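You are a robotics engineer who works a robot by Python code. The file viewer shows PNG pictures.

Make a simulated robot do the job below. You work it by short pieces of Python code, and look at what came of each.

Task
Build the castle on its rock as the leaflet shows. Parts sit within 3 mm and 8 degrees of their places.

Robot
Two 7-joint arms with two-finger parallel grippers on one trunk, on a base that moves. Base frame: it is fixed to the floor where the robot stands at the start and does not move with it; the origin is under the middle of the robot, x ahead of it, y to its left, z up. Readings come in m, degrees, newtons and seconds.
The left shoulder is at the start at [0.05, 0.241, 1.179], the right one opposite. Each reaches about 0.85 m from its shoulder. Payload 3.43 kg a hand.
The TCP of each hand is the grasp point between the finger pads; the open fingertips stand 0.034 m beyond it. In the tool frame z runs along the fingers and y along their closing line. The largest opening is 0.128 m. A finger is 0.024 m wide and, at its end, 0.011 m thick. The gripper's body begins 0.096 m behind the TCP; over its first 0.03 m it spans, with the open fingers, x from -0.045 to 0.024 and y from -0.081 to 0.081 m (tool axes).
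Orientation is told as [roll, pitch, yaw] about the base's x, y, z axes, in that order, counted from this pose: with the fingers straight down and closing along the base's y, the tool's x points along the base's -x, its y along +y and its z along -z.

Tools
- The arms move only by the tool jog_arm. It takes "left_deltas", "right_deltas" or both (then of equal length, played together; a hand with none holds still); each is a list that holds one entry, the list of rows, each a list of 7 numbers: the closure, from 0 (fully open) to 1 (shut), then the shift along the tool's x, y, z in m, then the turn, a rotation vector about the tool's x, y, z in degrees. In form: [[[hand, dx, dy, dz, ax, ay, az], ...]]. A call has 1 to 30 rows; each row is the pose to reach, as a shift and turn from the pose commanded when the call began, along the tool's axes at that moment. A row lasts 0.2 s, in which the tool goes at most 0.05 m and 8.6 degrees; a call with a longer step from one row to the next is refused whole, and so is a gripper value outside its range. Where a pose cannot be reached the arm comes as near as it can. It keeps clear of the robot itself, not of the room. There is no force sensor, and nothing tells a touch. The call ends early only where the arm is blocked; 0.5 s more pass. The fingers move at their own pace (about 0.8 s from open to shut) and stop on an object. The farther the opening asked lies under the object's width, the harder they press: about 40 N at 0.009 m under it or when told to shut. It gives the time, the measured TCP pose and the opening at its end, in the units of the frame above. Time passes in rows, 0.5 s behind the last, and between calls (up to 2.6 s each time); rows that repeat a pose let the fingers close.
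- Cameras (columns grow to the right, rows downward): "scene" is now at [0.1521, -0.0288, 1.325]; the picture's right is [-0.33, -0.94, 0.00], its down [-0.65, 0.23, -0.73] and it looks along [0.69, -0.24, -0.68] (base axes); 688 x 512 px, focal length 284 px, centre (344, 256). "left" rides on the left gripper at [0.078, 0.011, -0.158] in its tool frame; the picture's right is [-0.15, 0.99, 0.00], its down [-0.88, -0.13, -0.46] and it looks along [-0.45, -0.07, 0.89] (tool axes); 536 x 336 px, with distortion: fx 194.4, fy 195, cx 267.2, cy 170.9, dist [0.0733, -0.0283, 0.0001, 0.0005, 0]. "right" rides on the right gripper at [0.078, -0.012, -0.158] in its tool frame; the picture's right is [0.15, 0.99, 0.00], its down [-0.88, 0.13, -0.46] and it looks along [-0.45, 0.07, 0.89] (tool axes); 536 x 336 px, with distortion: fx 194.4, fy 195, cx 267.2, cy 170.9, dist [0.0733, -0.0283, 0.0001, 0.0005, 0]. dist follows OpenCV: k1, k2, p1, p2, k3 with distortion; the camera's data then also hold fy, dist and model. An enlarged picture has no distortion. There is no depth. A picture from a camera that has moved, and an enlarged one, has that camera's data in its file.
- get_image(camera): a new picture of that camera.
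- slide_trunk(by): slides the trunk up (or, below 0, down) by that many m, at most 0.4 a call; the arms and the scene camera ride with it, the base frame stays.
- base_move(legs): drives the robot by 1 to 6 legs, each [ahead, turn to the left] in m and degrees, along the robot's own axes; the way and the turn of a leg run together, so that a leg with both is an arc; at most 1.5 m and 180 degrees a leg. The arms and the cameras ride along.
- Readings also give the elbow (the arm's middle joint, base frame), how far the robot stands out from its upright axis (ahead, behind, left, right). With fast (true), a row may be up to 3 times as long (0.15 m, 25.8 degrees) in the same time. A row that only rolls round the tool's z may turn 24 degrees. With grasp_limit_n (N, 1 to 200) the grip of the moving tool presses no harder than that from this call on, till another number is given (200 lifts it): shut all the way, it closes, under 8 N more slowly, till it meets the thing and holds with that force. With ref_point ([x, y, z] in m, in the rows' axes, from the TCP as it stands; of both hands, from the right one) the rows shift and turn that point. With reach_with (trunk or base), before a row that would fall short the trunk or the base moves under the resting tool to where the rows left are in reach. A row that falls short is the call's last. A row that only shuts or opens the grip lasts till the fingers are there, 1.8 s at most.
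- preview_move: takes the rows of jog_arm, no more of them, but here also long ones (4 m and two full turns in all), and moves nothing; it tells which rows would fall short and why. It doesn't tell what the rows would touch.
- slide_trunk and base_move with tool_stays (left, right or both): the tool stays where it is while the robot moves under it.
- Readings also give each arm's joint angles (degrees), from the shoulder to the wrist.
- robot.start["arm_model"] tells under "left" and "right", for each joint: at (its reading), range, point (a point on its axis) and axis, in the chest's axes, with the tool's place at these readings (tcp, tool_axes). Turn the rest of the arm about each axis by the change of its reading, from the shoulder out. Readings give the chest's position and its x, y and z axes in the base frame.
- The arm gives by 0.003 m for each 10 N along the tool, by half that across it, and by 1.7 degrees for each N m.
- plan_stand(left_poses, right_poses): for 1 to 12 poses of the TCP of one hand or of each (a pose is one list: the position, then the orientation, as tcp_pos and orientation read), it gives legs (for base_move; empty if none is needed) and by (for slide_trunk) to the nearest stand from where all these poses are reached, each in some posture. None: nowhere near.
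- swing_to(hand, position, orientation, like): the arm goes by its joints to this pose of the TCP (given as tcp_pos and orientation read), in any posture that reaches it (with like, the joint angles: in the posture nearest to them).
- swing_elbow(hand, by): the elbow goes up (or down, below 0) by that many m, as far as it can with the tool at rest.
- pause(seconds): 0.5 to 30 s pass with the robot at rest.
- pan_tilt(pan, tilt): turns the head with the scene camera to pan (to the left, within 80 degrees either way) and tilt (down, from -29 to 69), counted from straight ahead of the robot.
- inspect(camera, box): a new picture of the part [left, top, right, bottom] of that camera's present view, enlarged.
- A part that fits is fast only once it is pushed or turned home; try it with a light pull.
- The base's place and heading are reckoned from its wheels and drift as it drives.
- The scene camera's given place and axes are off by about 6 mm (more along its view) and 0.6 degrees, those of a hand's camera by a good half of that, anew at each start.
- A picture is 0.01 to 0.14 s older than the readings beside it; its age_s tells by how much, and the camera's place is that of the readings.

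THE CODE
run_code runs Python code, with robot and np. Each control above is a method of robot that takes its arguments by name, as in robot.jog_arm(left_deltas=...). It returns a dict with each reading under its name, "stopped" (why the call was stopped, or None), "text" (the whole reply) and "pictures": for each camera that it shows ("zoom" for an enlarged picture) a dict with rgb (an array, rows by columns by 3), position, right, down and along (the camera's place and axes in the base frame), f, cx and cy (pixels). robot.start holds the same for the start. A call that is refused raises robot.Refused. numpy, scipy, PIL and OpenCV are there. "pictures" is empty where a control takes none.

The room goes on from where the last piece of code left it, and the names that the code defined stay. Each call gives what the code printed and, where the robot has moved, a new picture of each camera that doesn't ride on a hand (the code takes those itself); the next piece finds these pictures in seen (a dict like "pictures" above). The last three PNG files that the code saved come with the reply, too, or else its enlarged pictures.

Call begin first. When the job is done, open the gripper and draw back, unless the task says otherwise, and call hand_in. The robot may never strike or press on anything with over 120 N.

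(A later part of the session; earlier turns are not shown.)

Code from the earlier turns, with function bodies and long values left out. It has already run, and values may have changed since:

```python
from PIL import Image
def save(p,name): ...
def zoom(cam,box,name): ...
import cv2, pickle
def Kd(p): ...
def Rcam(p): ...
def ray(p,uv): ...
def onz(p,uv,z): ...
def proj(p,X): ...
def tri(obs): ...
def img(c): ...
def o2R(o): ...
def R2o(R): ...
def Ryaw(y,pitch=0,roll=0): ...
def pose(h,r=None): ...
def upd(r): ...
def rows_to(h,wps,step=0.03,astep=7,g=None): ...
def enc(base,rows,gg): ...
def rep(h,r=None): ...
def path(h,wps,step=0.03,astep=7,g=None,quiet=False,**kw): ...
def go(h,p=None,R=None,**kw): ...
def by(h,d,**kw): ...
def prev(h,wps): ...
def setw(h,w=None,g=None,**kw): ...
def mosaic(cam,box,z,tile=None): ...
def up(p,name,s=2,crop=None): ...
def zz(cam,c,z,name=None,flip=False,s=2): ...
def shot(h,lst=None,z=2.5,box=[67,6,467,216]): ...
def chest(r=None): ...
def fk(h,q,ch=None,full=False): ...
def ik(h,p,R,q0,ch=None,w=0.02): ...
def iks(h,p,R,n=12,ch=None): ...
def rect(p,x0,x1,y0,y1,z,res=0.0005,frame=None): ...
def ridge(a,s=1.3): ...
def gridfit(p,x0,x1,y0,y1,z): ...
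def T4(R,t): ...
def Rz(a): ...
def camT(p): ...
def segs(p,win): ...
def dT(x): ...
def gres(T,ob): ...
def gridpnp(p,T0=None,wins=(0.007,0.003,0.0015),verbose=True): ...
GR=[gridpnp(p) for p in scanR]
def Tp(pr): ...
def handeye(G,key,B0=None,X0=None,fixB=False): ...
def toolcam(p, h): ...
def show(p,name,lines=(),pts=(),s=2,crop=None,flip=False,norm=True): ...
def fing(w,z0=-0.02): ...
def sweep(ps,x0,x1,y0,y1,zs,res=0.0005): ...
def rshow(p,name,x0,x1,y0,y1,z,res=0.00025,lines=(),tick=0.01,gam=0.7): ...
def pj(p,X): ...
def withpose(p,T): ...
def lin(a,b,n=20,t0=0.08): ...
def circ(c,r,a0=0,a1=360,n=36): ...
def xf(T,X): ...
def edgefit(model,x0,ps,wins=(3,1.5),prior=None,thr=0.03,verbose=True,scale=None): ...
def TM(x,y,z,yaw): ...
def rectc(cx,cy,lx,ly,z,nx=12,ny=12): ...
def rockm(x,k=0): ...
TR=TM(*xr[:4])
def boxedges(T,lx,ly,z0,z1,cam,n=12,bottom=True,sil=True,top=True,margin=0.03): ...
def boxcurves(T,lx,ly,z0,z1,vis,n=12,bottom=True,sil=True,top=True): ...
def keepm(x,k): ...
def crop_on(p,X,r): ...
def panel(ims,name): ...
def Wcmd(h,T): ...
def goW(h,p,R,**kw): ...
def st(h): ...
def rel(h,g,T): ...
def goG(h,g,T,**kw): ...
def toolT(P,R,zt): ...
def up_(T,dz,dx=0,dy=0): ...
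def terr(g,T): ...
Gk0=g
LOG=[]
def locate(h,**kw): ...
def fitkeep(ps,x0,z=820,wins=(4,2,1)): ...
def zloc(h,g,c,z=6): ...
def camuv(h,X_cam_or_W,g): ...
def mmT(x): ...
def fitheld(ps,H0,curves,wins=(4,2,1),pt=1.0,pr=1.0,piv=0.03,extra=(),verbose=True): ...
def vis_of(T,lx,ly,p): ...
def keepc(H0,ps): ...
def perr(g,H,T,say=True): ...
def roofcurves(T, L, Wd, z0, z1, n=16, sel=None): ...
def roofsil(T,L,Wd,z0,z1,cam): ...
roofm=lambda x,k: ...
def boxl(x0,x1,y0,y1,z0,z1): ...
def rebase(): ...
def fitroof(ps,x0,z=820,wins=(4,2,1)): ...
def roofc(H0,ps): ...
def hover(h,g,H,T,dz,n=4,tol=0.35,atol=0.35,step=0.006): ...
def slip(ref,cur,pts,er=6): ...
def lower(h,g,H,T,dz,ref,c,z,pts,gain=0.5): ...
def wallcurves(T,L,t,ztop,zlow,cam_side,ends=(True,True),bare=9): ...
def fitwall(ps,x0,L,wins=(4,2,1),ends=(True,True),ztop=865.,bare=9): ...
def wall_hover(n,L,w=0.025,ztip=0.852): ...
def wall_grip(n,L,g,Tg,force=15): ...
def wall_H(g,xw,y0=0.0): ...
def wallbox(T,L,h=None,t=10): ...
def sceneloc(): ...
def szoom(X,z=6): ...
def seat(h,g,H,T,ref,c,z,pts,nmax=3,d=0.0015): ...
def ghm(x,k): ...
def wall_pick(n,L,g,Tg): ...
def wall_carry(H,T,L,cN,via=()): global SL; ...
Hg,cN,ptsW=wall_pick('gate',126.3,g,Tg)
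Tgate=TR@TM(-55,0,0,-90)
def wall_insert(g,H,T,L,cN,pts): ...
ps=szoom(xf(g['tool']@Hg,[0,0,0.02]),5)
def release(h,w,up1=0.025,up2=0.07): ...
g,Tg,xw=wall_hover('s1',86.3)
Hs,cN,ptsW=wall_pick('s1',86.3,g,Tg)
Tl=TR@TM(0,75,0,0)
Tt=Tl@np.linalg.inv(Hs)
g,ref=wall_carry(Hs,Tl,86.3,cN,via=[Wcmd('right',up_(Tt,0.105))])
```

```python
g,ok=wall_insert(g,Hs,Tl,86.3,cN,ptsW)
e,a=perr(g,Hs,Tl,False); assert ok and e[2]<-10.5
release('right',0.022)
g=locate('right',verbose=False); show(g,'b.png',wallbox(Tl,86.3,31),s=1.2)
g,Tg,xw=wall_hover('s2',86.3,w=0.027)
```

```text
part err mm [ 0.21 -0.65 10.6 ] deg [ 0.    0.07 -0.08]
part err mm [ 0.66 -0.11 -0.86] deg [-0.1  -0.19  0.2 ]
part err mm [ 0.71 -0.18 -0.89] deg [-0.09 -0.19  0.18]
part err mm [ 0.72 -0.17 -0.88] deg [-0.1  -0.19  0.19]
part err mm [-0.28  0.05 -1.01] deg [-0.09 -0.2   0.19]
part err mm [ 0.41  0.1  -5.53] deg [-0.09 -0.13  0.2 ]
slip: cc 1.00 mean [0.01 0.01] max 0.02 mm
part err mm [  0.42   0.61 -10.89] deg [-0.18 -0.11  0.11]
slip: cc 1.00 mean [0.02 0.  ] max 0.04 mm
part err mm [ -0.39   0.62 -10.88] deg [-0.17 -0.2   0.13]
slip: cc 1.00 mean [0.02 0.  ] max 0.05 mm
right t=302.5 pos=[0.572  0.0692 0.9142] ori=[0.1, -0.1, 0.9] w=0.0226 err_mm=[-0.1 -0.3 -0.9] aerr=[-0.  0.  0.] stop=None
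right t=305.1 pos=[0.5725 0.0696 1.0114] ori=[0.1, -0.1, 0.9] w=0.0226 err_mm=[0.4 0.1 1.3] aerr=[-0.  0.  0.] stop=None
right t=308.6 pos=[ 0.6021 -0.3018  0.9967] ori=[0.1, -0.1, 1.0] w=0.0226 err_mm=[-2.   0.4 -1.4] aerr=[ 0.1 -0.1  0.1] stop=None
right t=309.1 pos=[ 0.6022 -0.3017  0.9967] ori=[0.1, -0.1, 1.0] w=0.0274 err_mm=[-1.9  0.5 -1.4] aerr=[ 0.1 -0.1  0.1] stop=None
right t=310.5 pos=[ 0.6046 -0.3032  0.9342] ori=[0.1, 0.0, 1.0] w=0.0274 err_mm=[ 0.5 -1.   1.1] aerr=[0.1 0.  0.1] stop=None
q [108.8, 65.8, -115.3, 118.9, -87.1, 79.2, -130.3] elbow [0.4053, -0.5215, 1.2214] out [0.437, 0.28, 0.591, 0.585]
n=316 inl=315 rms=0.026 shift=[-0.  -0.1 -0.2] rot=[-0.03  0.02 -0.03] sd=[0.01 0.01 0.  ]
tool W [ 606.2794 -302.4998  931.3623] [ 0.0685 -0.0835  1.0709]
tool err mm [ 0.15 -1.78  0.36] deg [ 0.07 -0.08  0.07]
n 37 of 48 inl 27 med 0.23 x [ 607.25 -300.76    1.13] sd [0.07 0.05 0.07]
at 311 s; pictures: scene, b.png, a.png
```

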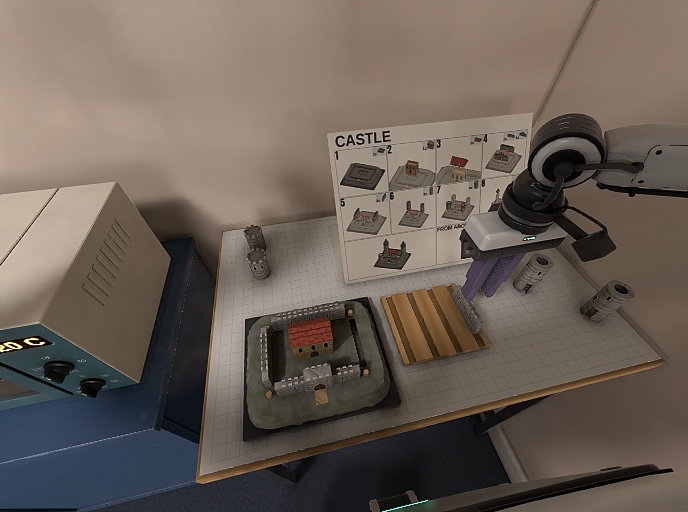

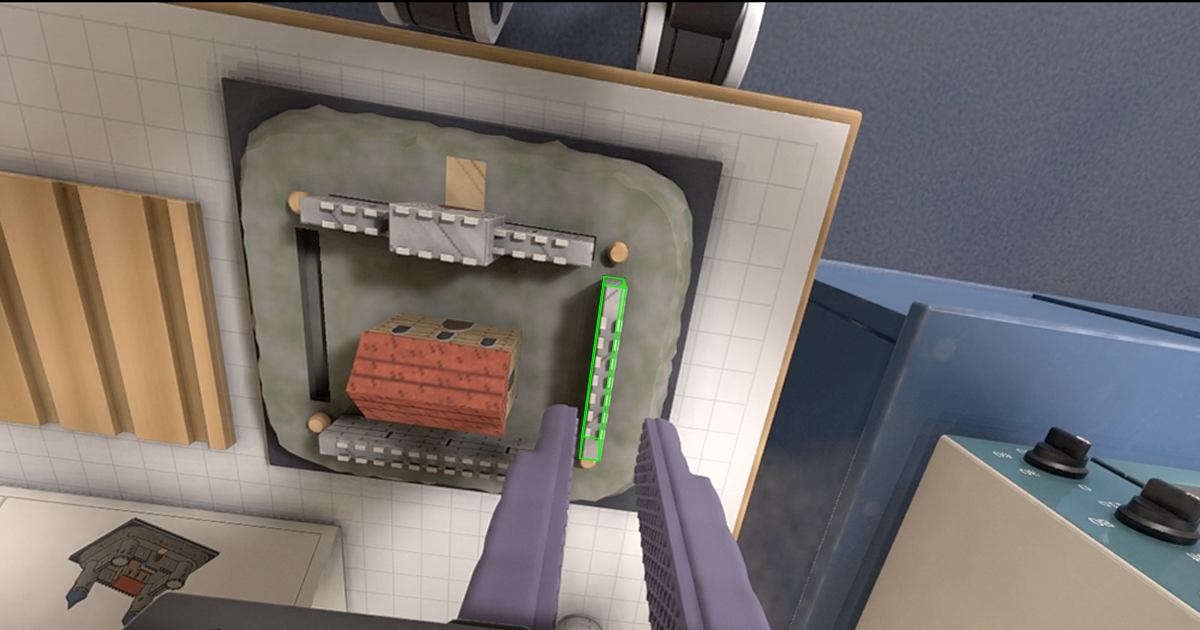

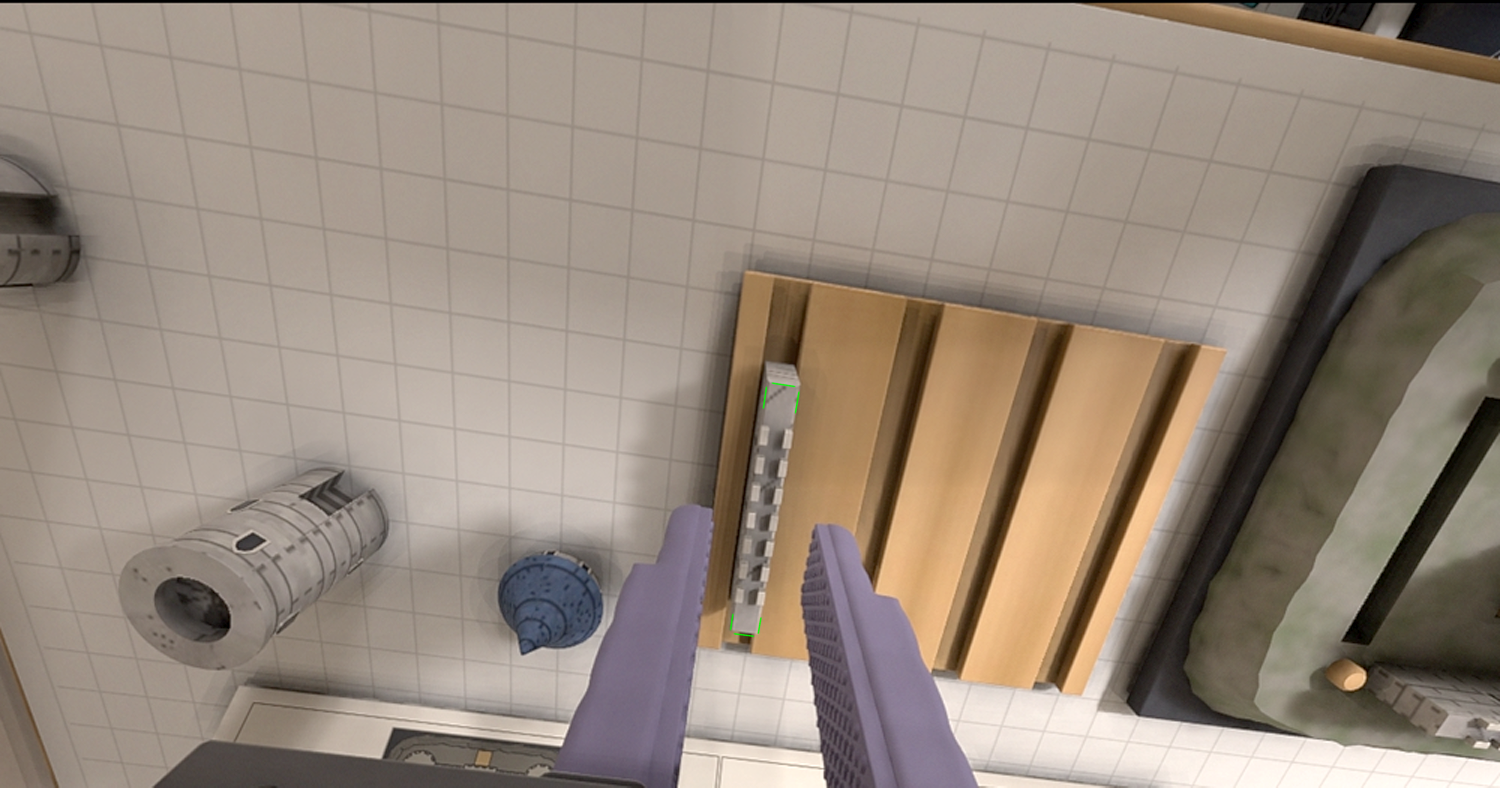

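```python
Hs,cN,ptsW=wall_pick('s2',86.3,g,Tg)
Trr=TR@TM(0,-75,0,0)
g,ref=wall_carry(Hs,Trr,86.3,cN)
```

```text
right t=312.5 pos=[ 0.6035 -0.3     0.8881] ori=[0.1, -0.1, 1.0] w=0.0274 err_mm=[-0.4  0.5  0.4] aerr=[ 0.2 -0.2  0.2] stop=None
tool err mm [-0.79  1.74 -0.04] deg [ 0.07 -0.08  0.08]
n 33 of 48 inl 27 med 0.12 x [ 606.23 -300.83    1.05] sd [0.06 0.04 0.05]
tool err mm [-1.14 -0.29  0.02] deg [ 0.07 -0.09  0.05]
right t=315.7 pos=[ 0.6034 -0.3025  0.8877] ori=[0.0, -0.1, 1.0] w=0.0092 err_mm=[-0.5 -0.7 -0. ] aerr=[ 0.1 -0.2  0.2] stop=None
tool err mm [-0.97 -0.07  0.12] deg [-0.08 -0.08  0.07]
raw H [-0.9313  0.0223 63.1235] [-0.0781 -0.0815  0.0216]
right t=317.3 pos=[ 0.6036 -0.3026  0.9081] ori=[0.0, -0.2, 1.0] w=0.0091 err_mm=[-0.3 -0.8  0.4] aerr=[ 0.1 -0.3  0.2] stop=None
slip: cc 0.98 mean [-0. -0.] max 0.05 mm
right t=318.9 pos=[ 0.6051 -0.3041  1.0198] ori=[0.0, -0.1, 1.0] w=0.0091 err_mm=[ 1.2 -2.3  2.1] aerr=[ 0.1 -0.2  0.2] stop=None
right t=320.9 pos=[ 0.5739 -0.0822  1.0157] ori=[-0.1, -0.1, 0.9] w=0.0091 err_mm=[-0.4 -0.1  0.4] aerr=[-0.1 -0.   0. ] stop=None
q [114.5, 28.0, -103.0, 116.7, -71.1, 80.0, -96.9] elbow [0.5233, -0.3714, 1.2973] out [0.402, 0.28, 0.591, 0.431]
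right t=321.8 pos=[ 0.5738 -0.0837  0.9714] ori=[0.0, -0.1, 1.0] w=0.0091 err_mm=[-0.5 -1.6  1.1] aerr=[ 0.  -0.   0.1] stop=None
n=220 inl=216 rms=0.030 shift=[-0.   1.1  0. ] rot=[-0.09  0.02 -0.02] sd=[0.02 0.02 0.01]
tool W [575.2025 -81.595  969.2479] [-0.089  -0.0793  1.0849]
part err mm [-0.76 -0.99 46.1 ] deg [-0.09  0.    0.08]
at 322 s; pictures: scene, c.png, a.png, b.png
```

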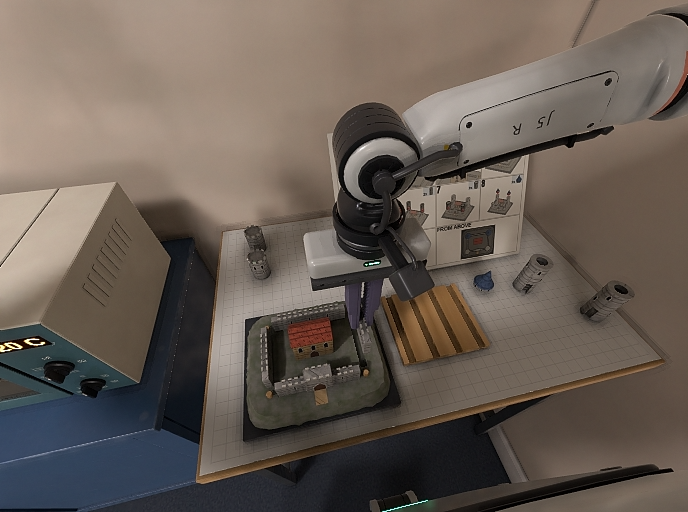

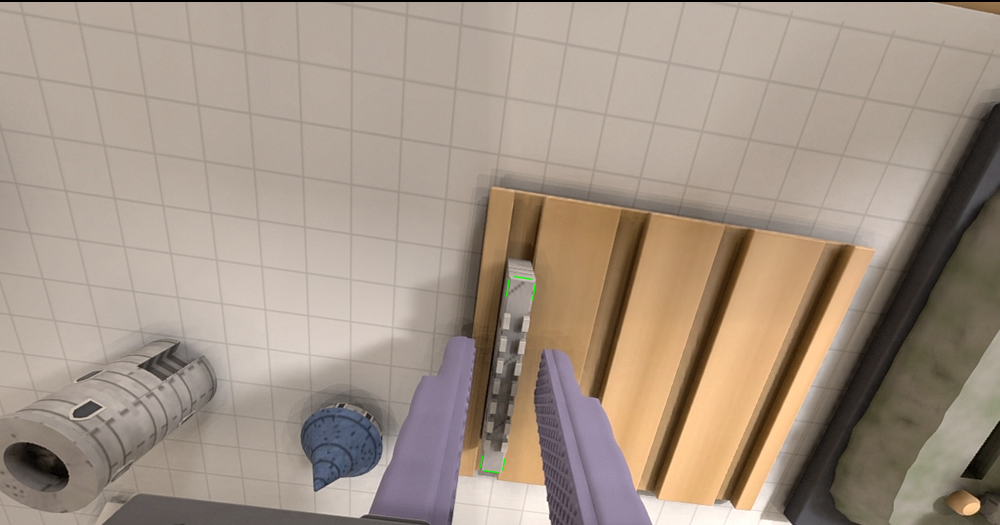

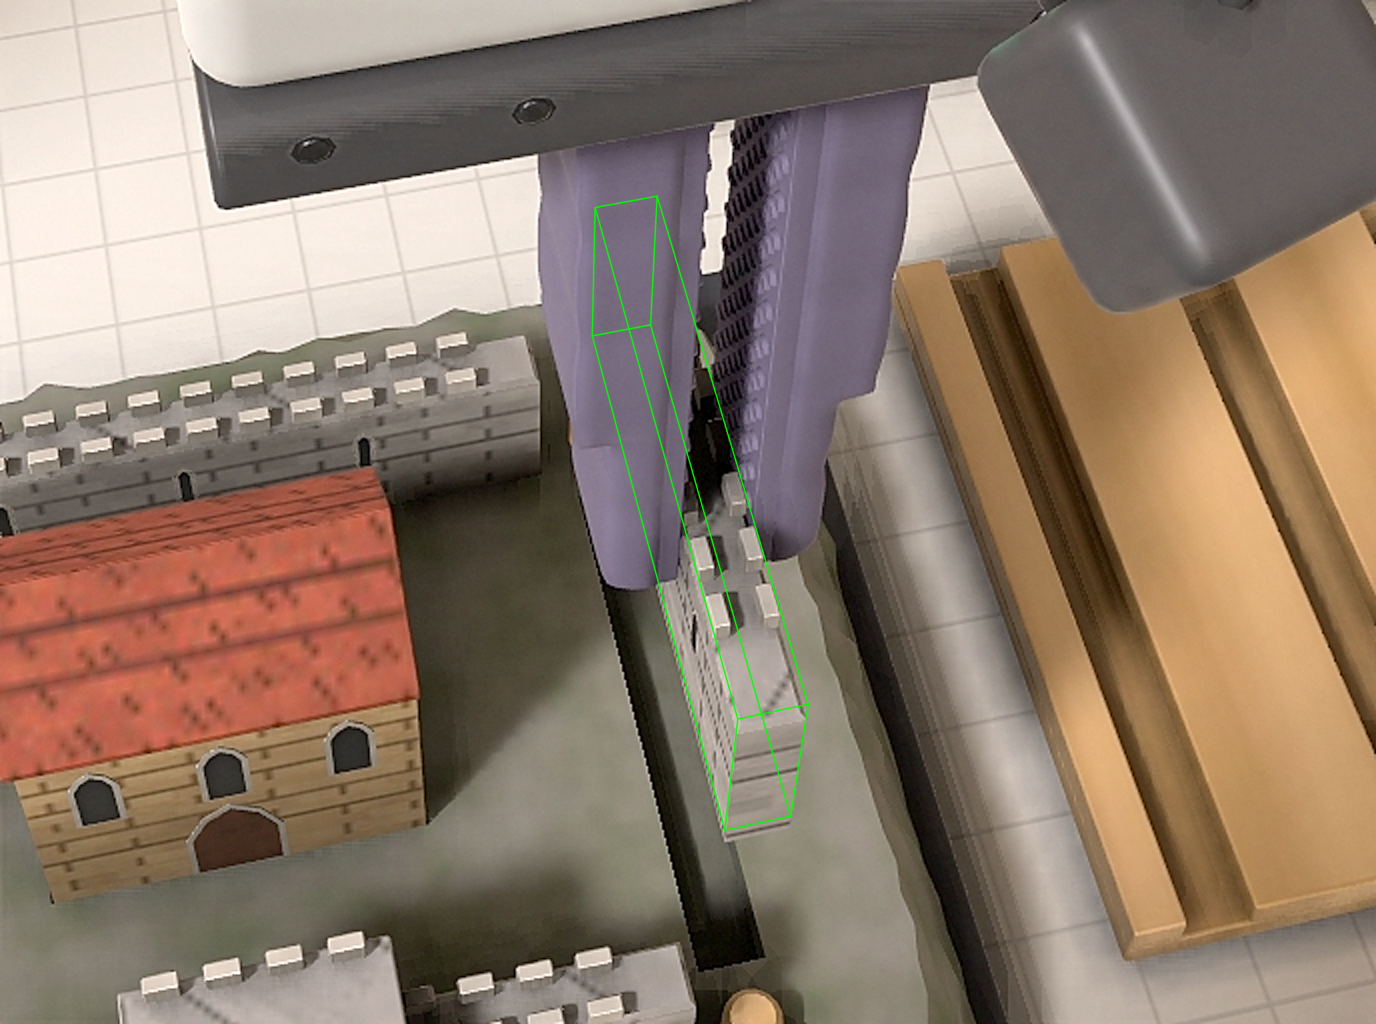

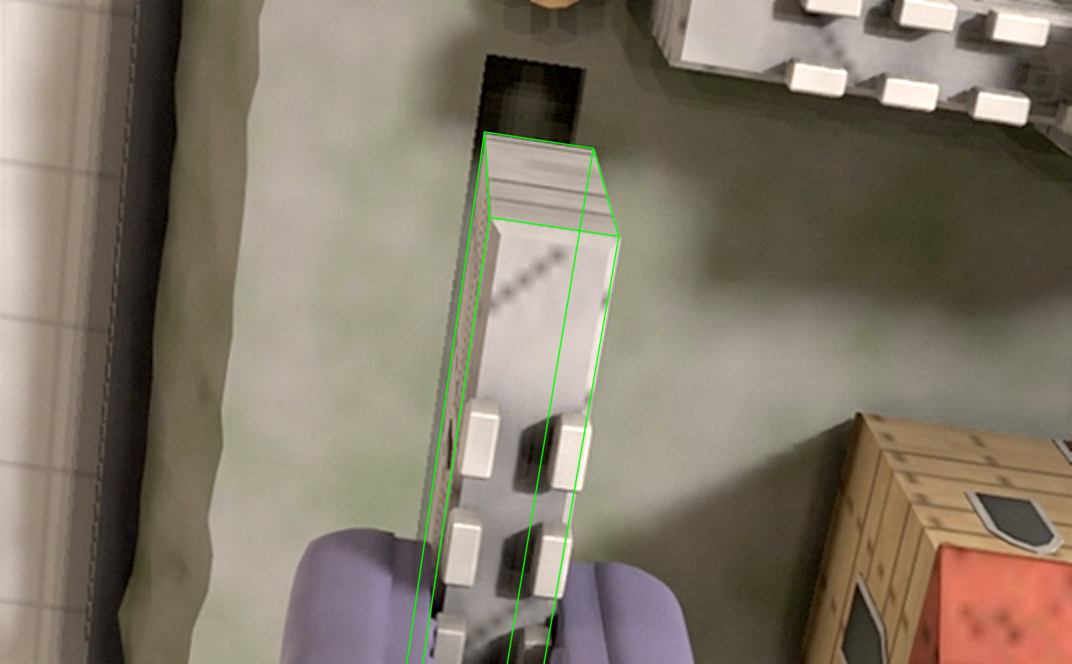

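```python
g,ok=wall_insert(g,Hs,Trr,86.3,cN,ptsW)
e,a=perr(g,Hs,Trr,False); assert ok and e[2]<-10.5
release('right',0.022)
g=locate('right',verbose=False); show(g,'b.png',wallbox(Trr,86.3,31),s=1.2)
setw('right',0.128)
TV=[]
goW('right',(0.62,-0.36,1.0),Ryaw(-20,-10)); st('right'); TV.append(locate('right'))
show(TV[-1],'a.png',s=1.3)
```

```text
part err mm [ 1.65 -0.18  9.95] deg [-0.08 -0.01  0.08]
part err mm [-0.68  0.29 -1.  ] deg [-0.1   0.02  0.09]
part err mm [-0.5   0.23 -0.89] deg [-0.09  0.01  0.07]
part err mm [ 0.48 -0.   -1.09] deg [-0.09  0.02  0.07]
part err mm [ 0.49 -0.   -1.05] deg [-0.09  0.01  0.07]
part err mm [-0.49 -0.59 -0.05] deg [ 0.21 -0.05 -0.27]
part err mm [-0.8   0.55 -6.95] deg [ 0.2  -0.06 -0.24]
slip: cc 1.00 mean [-0.01  0.  ] max 0.02 mm
part err mm [-0.8   0.53 -9.31] deg [ 0.21 -0.05 -0.26]
slip: cc 1.00 mean [-0.01  0.  ] max 0.02 mm
part err mm [ -0.81   0.52 -11.  ] deg [ 0.21 -0.03 -0.26]
slip: cc 1.00 mean [-0.01  0.  ] max 0.03 mm
part err mm [ -0.81   0.55 -11.04] deg [ 0.19 -0.01 -0.25]
slip: cc 1.00 mean [-0.01  0.01] max 0.03 mm
right t=334.5 pos=[ 0.5735 -0.0819  0.9127] ori=[0.2, -0.1, 0.7] w=0.0224 err_mm=[-0.7 -0.5 -0.7] aerr=[-0.1 -0.   0.1] stop=None
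right t=337.2 pos=[ 0.5743 -0.0825  1.0091] ori=[0.2, -0.1, 0.6] w=0.0224 err_mm=[ 0.1 -1.1  0.7] aerr=[-0.1 -0.  -0. ] stop=None
right t=338.8 pos=[ 0.5741 -0.0824  1.0087] ori=[0.2, -0.1, 0.6] w=0.1279 err_mm=[-0.1 -1.   0.3] aerr=[-0.1 -0.  -0. ] stop=None
right t=341.4 pos=[ 0.6176 -0.3628  1.0016] ori=[-0.3, -9.9, -20.0] w=0.1279 err_mm=[-0.2 -1.3 -0.5] aerr=[-0.2  0.2  0.1] stop=None
q [117.5, 76.0, -111.4, 121.1, -90.6, 87.0, -116.4] elbow [0.3476, -0.5356, 1.2282] out [0.444, 0.28, 0.591, 0.603]
n=313 inl=313 rms=0.039 shift=[ 0.5 -0.1  0.3] rot=[0.11 0.13 0.04] sd=[0.02 0.03 0.01]
tool W [ 619.7423 -360.9271  999.3955] [ -0.2407  -9.8438 -19.8726]
at 342 s; pictures: scene, b.png, a.png
```

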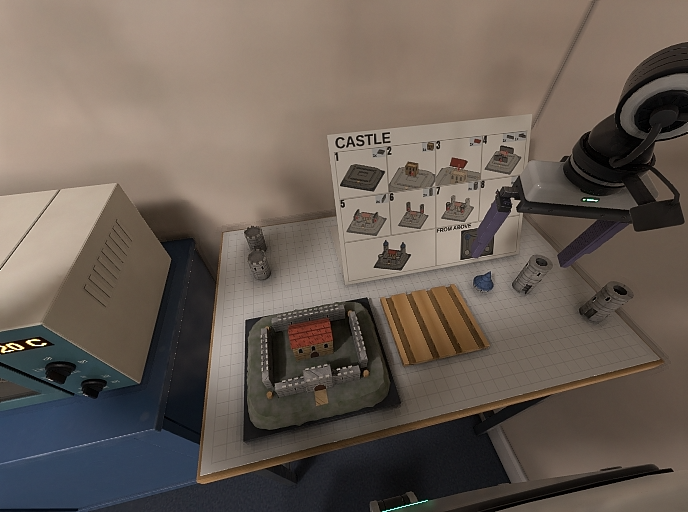

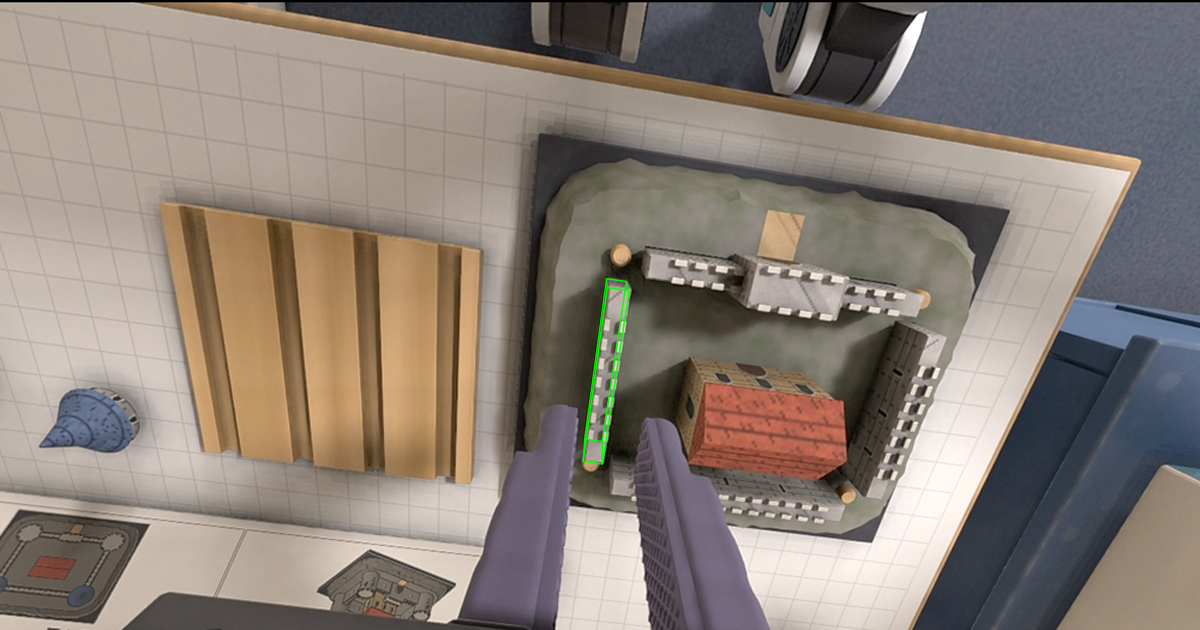

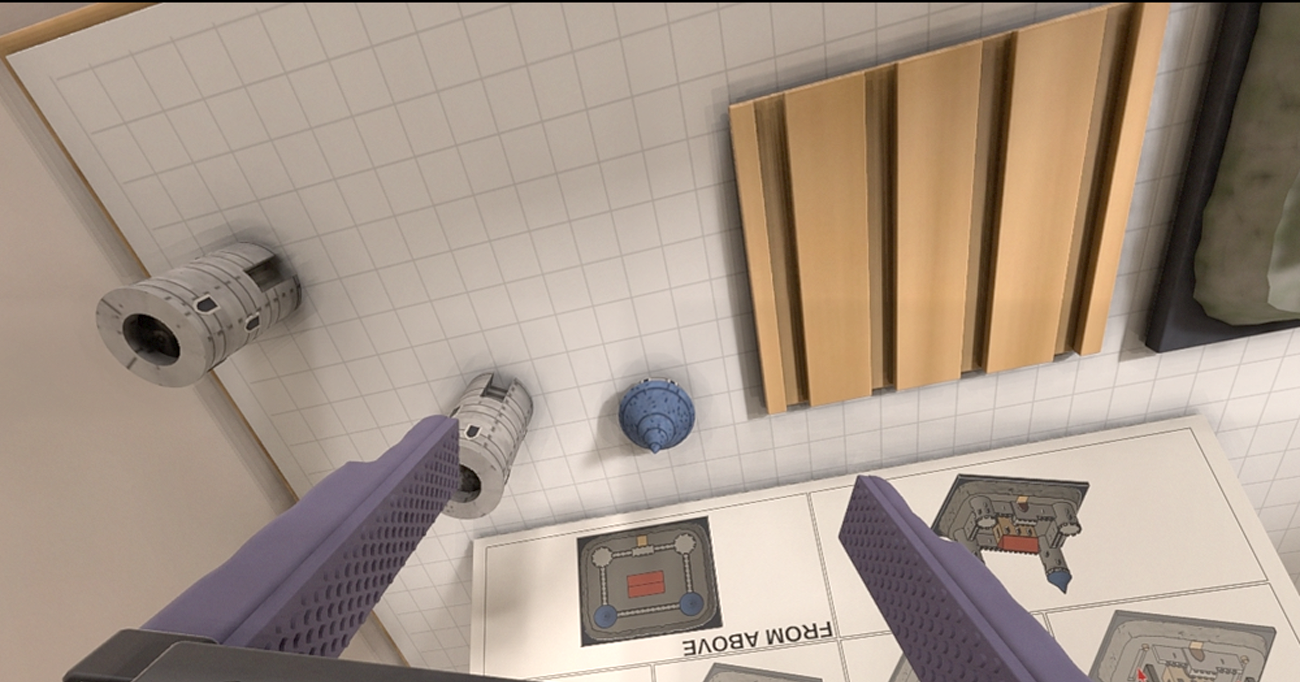

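```python
def towercurves(T,R,h,cam,ri=None,zb=0.,n=16,bottom=True,top=True):
    c=xf(np.linalg.inv(T),np.array(cam))*1000; az=np.degrees(np.arctan2(c[1],c[0])); d=np.hypot(c[0],c[1]); ha=np.degrees(np.arccos(min(0.999,R/d)))
    cs=[]
    if top: cs.append(circ((0,0,h),R,az+ha+5,az+360-ha-5,2*n))
    if ri: cs.append(circ((0,0,h),ri,0,350,2*n))
    for s in (-1,1):
        a=np.radians(az+s*ha); cs.append(lin((R*np.cos(a),R*np.sin(a),zb),(R*np.cos(a),R*np.sin(a),h),n))
    if bottom: cs.append(circ((0,0,zb),R,az-ha+8,az+ha-8,n))
    return [xf(T,c/1000) for c in cs]
def unwrap(p,T,R,z0,z1,res=0.25,a0=0,a1=360):
    A=np.radians(np.arange(a0,a1,0.5)); Z=np.arange(z1,z0,-res)
    AA,ZZ=np.meshgrid(A,Z); X=xf(T,np.c_[R*np.cos(AA).ravel(),R*np.sin(AA).ravel(),ZZ.ravel()]/1000)
    u=pj(p,X).reshape(*AA.shape,2).astype(np.float32)
    a=cv2.remap(p['rgb'],u[...,0],u[...,1],cv2.INTER_CUBIC)
    N=np.c_[np.cos(AA).ravel(),np.sin(AA).ravel(),0*AA.ravel()]@T[:3,:3].T; v=p['position']-X; v/=np.linalg.norm(v,axis=1)[:,None]
    vis=((N*v).sum(1)>0.03).reshape(AA.shape); a=a*vis[...,None]
    hi=np.percentile(a[vis],99.5) if vis.any() else 255
    a=np.ascontiguousarray(((a/max(hi,1)).clip(0,1)**0.8*255).astype(np.uint8))
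    for d in range(int(np.ceil(a0/10))*10,int(a1),10):
        c=int((d-a0)*2); cv2.line(a,(c,a.shape[0]-1),(c,a.shape[0]-6),(255,255,0),1)
        if d%30==0: cv2.putText(a,str(d),(c-8,a.shape[0]-9),0,0.35,(255,255,0),1,cv2.LINE_AA)
    return a
TWV=[GR[k] for k in (0,14,15,16)]+[LOG[0],Gk0,TV[0]]
TW={}
for n,c in (('A',(647.5,-461)),('B',(562,-554.5))):
    m=lambda x,k: towercurves(TM(x[0],x[1],820,0),x[2],x[3],TWV[k]['position'],x[4])
    TW[n]=edgefit(m,[*c,20,85,10.5],TWV,wins=(3,1.5,1))
SL=sceneloc()
sA=szoom([TW['A'][0]/1000,TW['A'][1]/1000,0.86]); sB=szoom([TW['B'][0]/1000,TW['B'][1]/1000,0.86])
for n,nm,vs in (('A','a.png',[sA,TV[0],GR[14]]),('B','b.png',[sB,TV[0],LOG[0],Gk0])):
    x=TW[n]; Image.fromarray(cv2.resize(np.vstack([unwrap(p,TM(x[0],x[1],820,0),x[2],-3,x[3],0.35) for p in vs]),None,fx=1.5,fy=1.5)).save(nm)
```

```text
n 612 of 784 inl 504 med 0.21 x [ 647.42 -460.86   19.89   84.07   10.41] sd [0.01 0.01 0.01 0.05 0.02]
n 484 of 784 inl 404 med 0.14 x [ 561.67 -555.56   19.86   84.1    10.35] sd [0.02 0.03 0.02 0.04 0.02]
n=697 inl=684 rms=0.051 shift=[-0.   0.1  0. ] rot=[ 0.01  0.01 -0.02] sd=[0.03 0.04 0.01]
at 342 s; pictures: a.png, b.png
```

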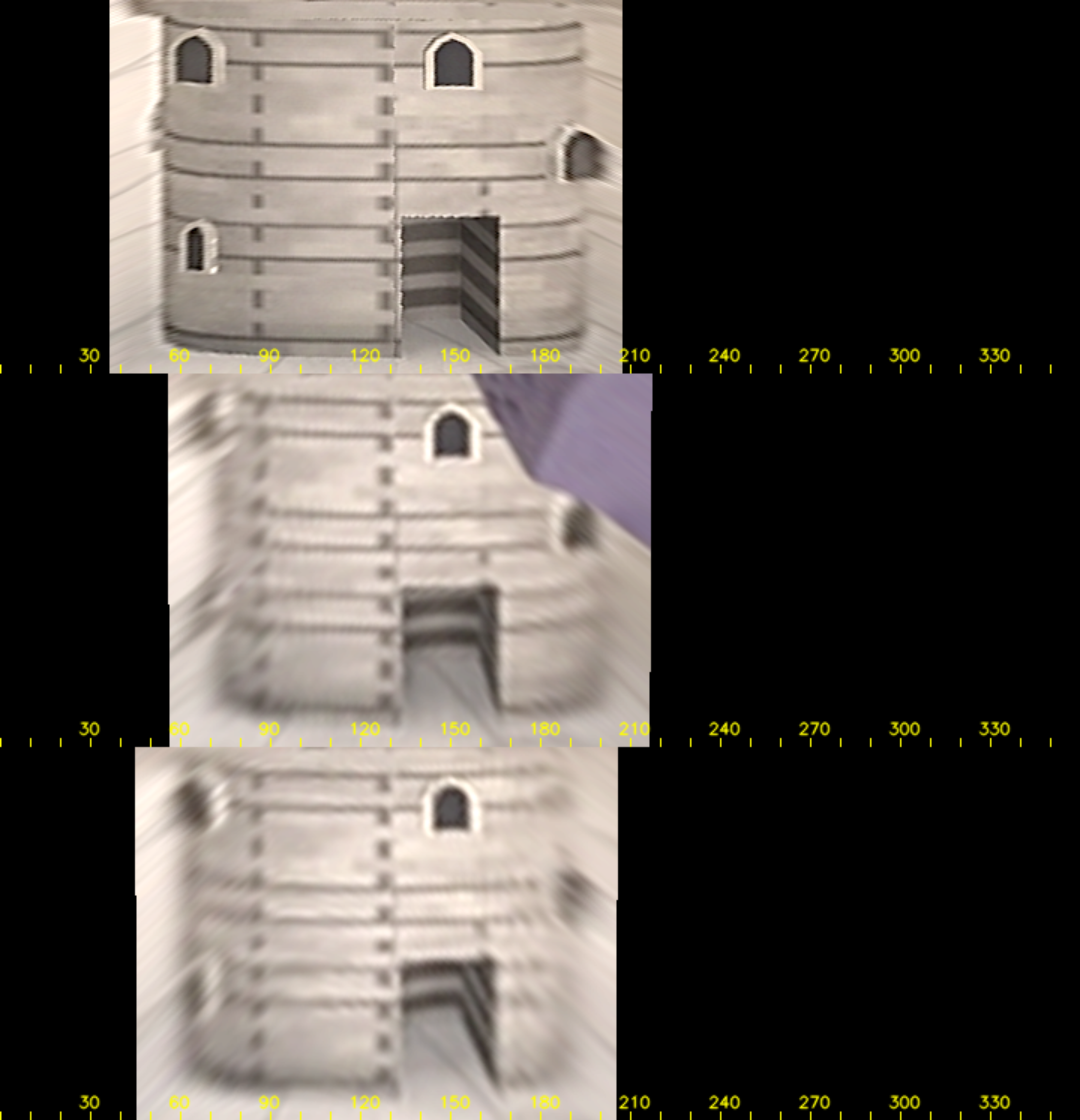

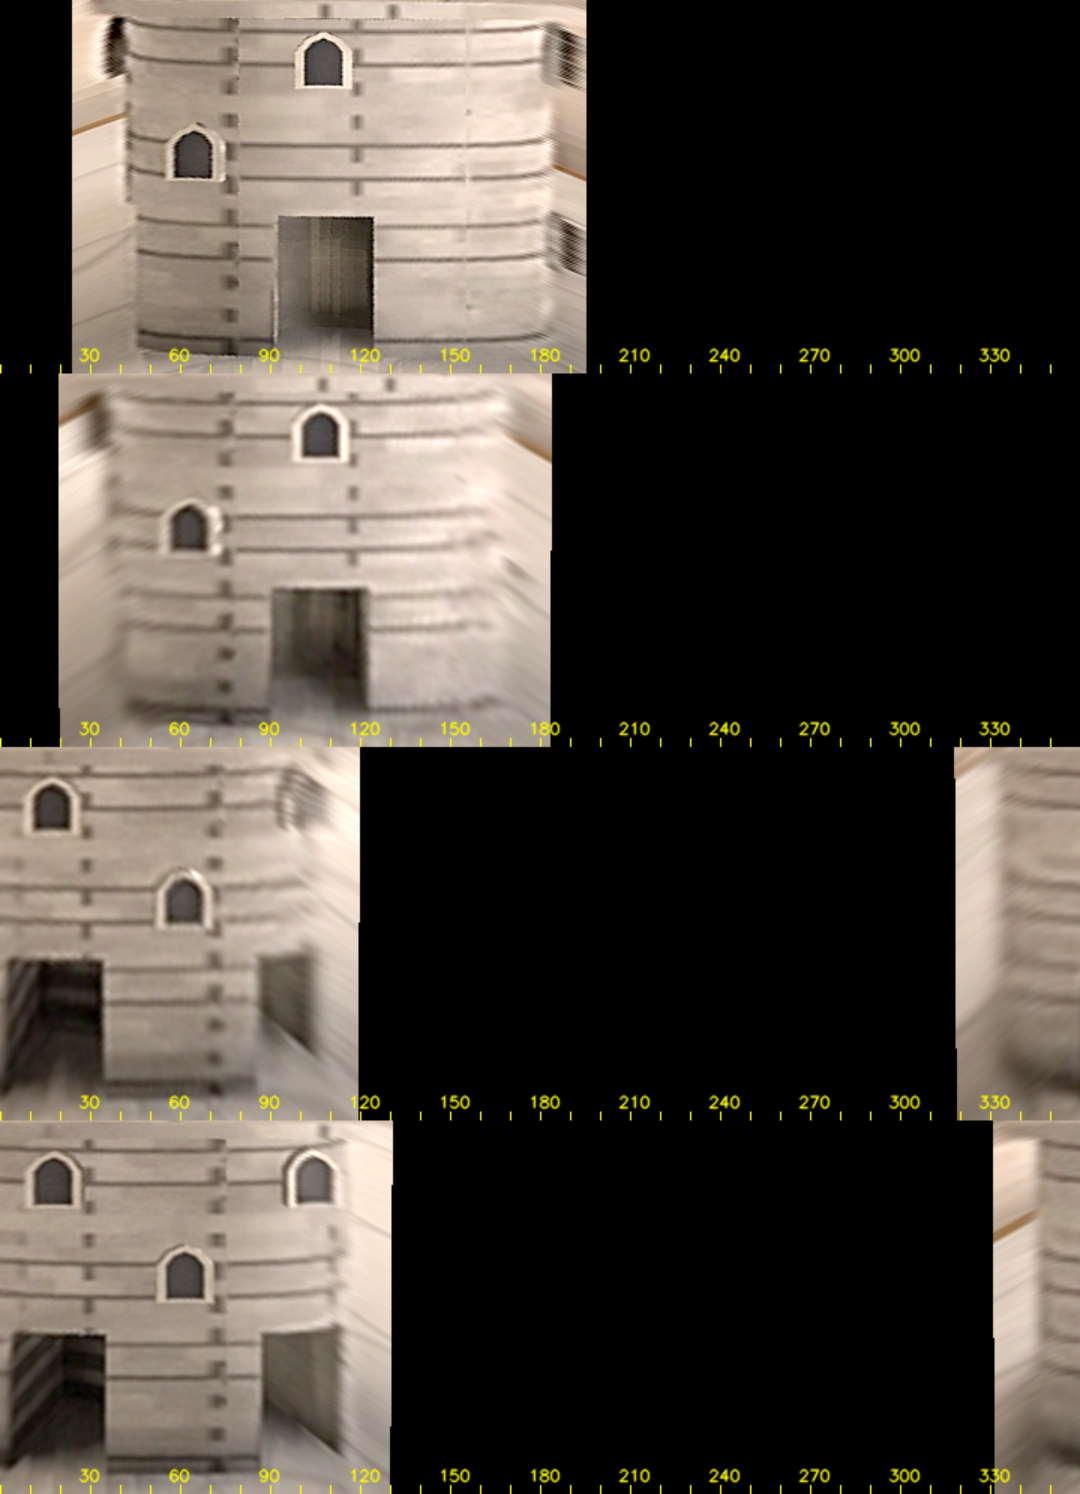

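```python
def tsel(T,cam,R=19):
    c=xf(np.linalg.inv(T),np.array(cam))*1000; az=np.degrees(np.arctan2(c[1],c[0])); ha=np.degrees(np.arccos(min(0.999,R/np.hypot(c[0],c[1]))))
    return [(k,s) for k in (0,90) for s in (-1,1) if abs((k+s*17-az+180)%360-180)<ha-18]
def tower2(T,cam,sel,Rb=19,Rt=20,h=84,ri=10.4,hw=5.6,hs=33,ztop=76,bottom=True,top=True):
    c=xf(np.linalg.inv(T),np.array(cam))*1000; az=np.degrees(np.arctan2(c[1],c[0])); d=np.hypot(c[0],c[1]); ha=np.degrees(np.arccos(min(0.999,Rb/d)))
    cs=[]
    if top: cs.append(circ((0,0,h),Rt,az+ha+5,az+360-ha-5,30))
    if ri: cs.append(circ((0,0,h),ri,0,350,30))
    for s in (-1,1):
        a=np.radians(az+s*ha); cs.append(lin((Rb*np.cos(a),Rb*np.sin(a),2),(Rb*np.cos(a),Rb*np.sin(a),ztop),16))
    for k,s in sel:
        P=Rz(k)@np.array([np.sqrt(Rb**2-hw**2),s*hw,0]); cs.append(lin(P+[0,0,3],P+[0,0,hs],16))
    for k in (0,90):
        if (k,1) in sel and (k,-1) in sel: cs.append(circ((0,0,hs),Rb,k-13,k+13,8))
    return [xf(T,c/1000) for c in cs]
for n,phi,vs in (('A',150,[sA,TV[0],GR[14],GR[0]]),('B',17,[sB,TV[0],LOG[0],Gk0,GR[14]])):
    x=TW[n]; sel=[tsel(TM(x[0],x[1],820,phi),p['position']) for p in vs]
    m=lambda x,k: tower2(TM(x[0],x[1],820,x[2]),vs[k]['position'],sel[k],x[3],x[4],x[5],10.4,x[6],x[7])
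    x=edgefit(m,[x[0],x[1],phi,19,19.9,84,5.6,33],vs,wins=(3,1.5,1)); TW[n+'2']=x
    panel([show(vs[k],None,m(x,k),crop=crop_on(vs[k],[x[0]/1000,x[1]/1000,0.865],200 if k==0 else 100),s=1.6 if k==0 else 3.2) for k in (0,1,2)],'a.png' if n=='A' else 'b.png')
```

```text
n 496 of 528 inl 436 med 0.16 x [ 647.31 -460.92  150.32   19.06   19.88   83.92    5.48   32.87] sd [0.05 0.06 0.11 0.03 0.04 0.08 0.03 0.1 ]
n 655 of 708 inl 582 med 0.18 x [ 561.58 -555.68   16.72   18.97   19.9    83.94    5.62   32.8 ] sd [0.02 0.02 0.07 0.02 0.02 0.03 0.02 0.06]
at 342 s; pictures: a.png, b.png
```

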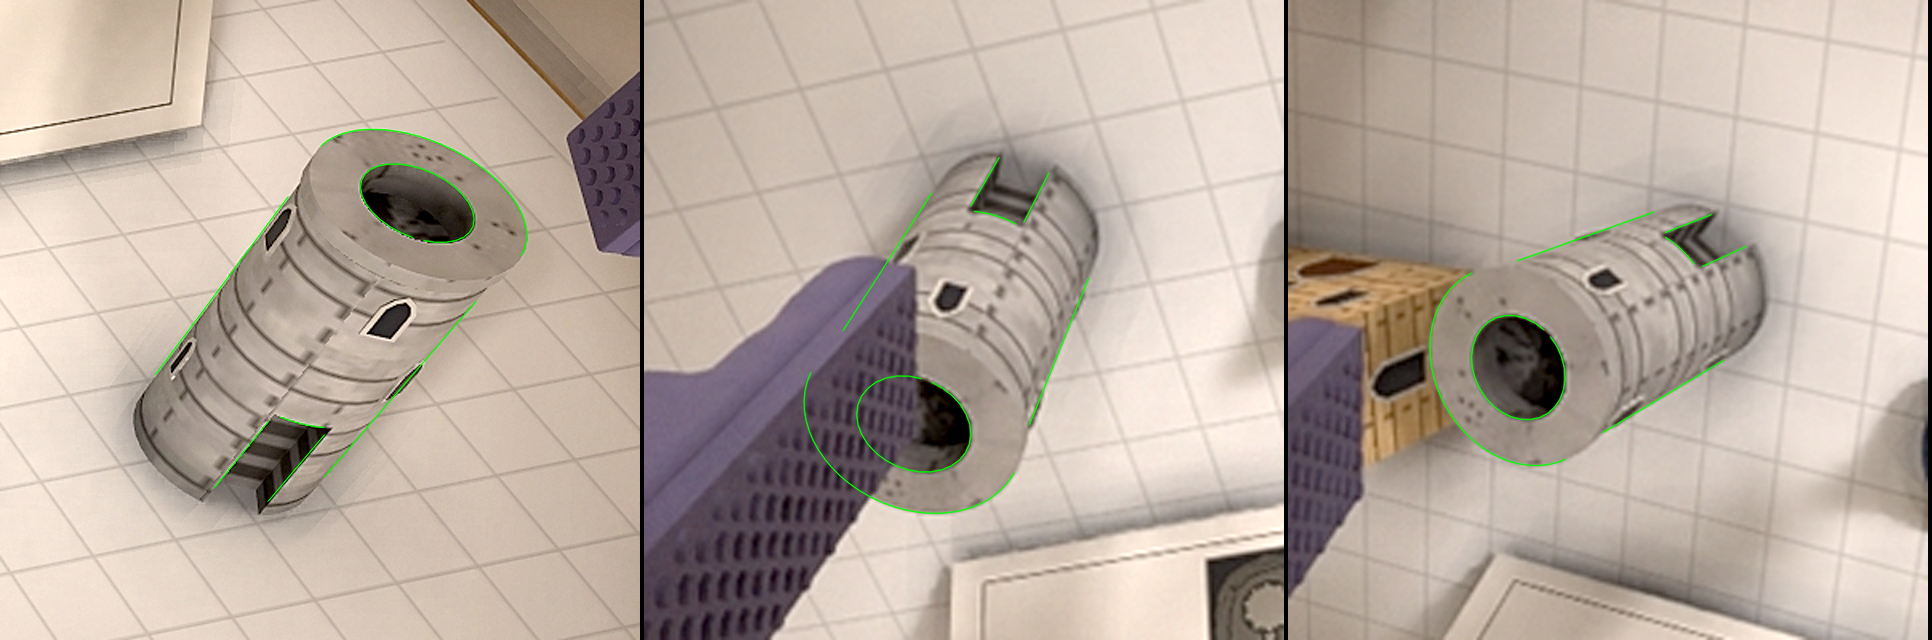

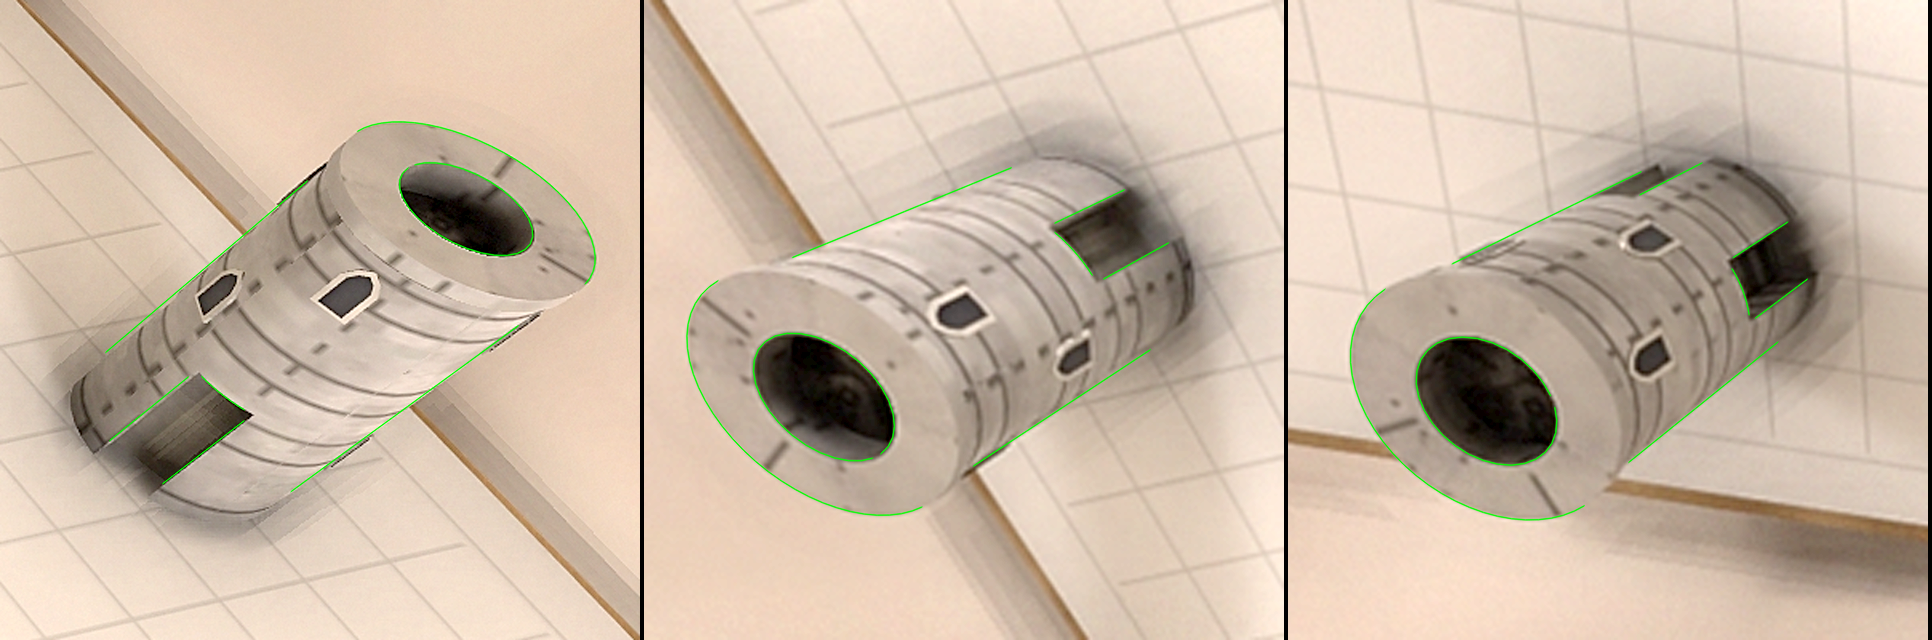

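```python
def fittower(ps,x0,z=820,wins=(3,1.5,1),**kw):
    sel=[tsel(TM(x0[0],x0[1],z,x0[2]),p['position']) for p in ps]
    m=lambda x,k: tower2(TM(x[0],x[1],z,x[2]),ps[k]['position'],sel[k],**kw)
    x0=np.array(x0[:3],float)
    return edgefit(m,x0,ps,wins=wins,prior=lambda x:np.array([(x[2]-x0[2])*0.05])),m
def tower_approach(h,x,yaw,pitch,zc=0.890,w=0.062,dzs=(0.10,0.045),**kw):
    Tg=toolT([x[0]/1000,x[1]/1000,zc],Ryaw(yaw,pitch),0.018)
    setw(h,w); goW(h,up_(Tg,dzs[0])[:3,3],Tg[:3,:3]); goW(h,up_(Tg,dzs[1])[:3,3],Tg[:3,:3],step=0.015); st(h)
    g=locate(h,verbose=False); terr(g,up_(Tg,dzs[1])); x2,m=fittower([g],x,**kw); show(g,'b.png',m(x2,0),s=1.2)
    assert np.abs(x2[:2]-x[:2]).max()<1.0
    goG(h,g,Tg,step=0.01); g=locate(h,verbose=False); terr(g,Tg); x2,m=fittower([g],x,**kw); show(g,'a.png',m(x2,0),s=1.3)
    return g,Tg,x2
g,Tg,x2=tower_approach('right',TW['A2'],-32,-12)
```

```text
right t=347.0 pos=[ 0.6174 -0.3626  1.0015] ori=[-0.3, -10.0, -20.0] w=0.0619 err_mm=[-0.4 -1.1 -0.6] aerr=[-0.3  0.1  0. ] stop=None
right t=348.4 pos=[ 0.6416 -0.4626  1.012 ] ori=[0.1, -12.1, -32.1] w=0.0619 err_mm=[-0.2 -2.1  2.3] aerr=[ 0.  -0.1  0. ] stop=None
right t=349.8 pos=[ 0.642  -0.4631  0.957 ] ori=[0.1, -12.2, -32.1] w=0.0619 err_mm=[ 0.2 -2.6  2.3] aerr=[-0.  -0.2  0. ] stop=None
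q [109.8, 82.5, -111.7, 109.1, -98.5, 80.8, -121.3] elbow [0.3232, -0.5467, 1.1991] out [0.466, 0.28, 0.591, 0.607]
tool err mm [-0.33 -2.17  2.19] deg [ 0.05 -0.09  0.1 ]
n 128 of 132 inl 121 med 0.19 x [ 647.38 -460.8   150.8 ] sd [0.04 0.03 0.17]
right t=351.7 pos=[ 0.6412 -0.4615  0.9088] ori=[0.1, -12.0, -32.1] w=0.0619 err_mm=[-0.9 -3.2  1.3] aerr=[ 0.1 -0.1  0.1] stop=None
tool err mm [-1.27 -0.09 -1.76] deg [ 0.05 -0.08  0.1 ]
n 130 of 132 inl 122 med 0.19 x [ 647.36 -460.77  151.04] sd [0.04 0.03 0.16]
at 352 s; pictures: scene, b.png, a.png
```

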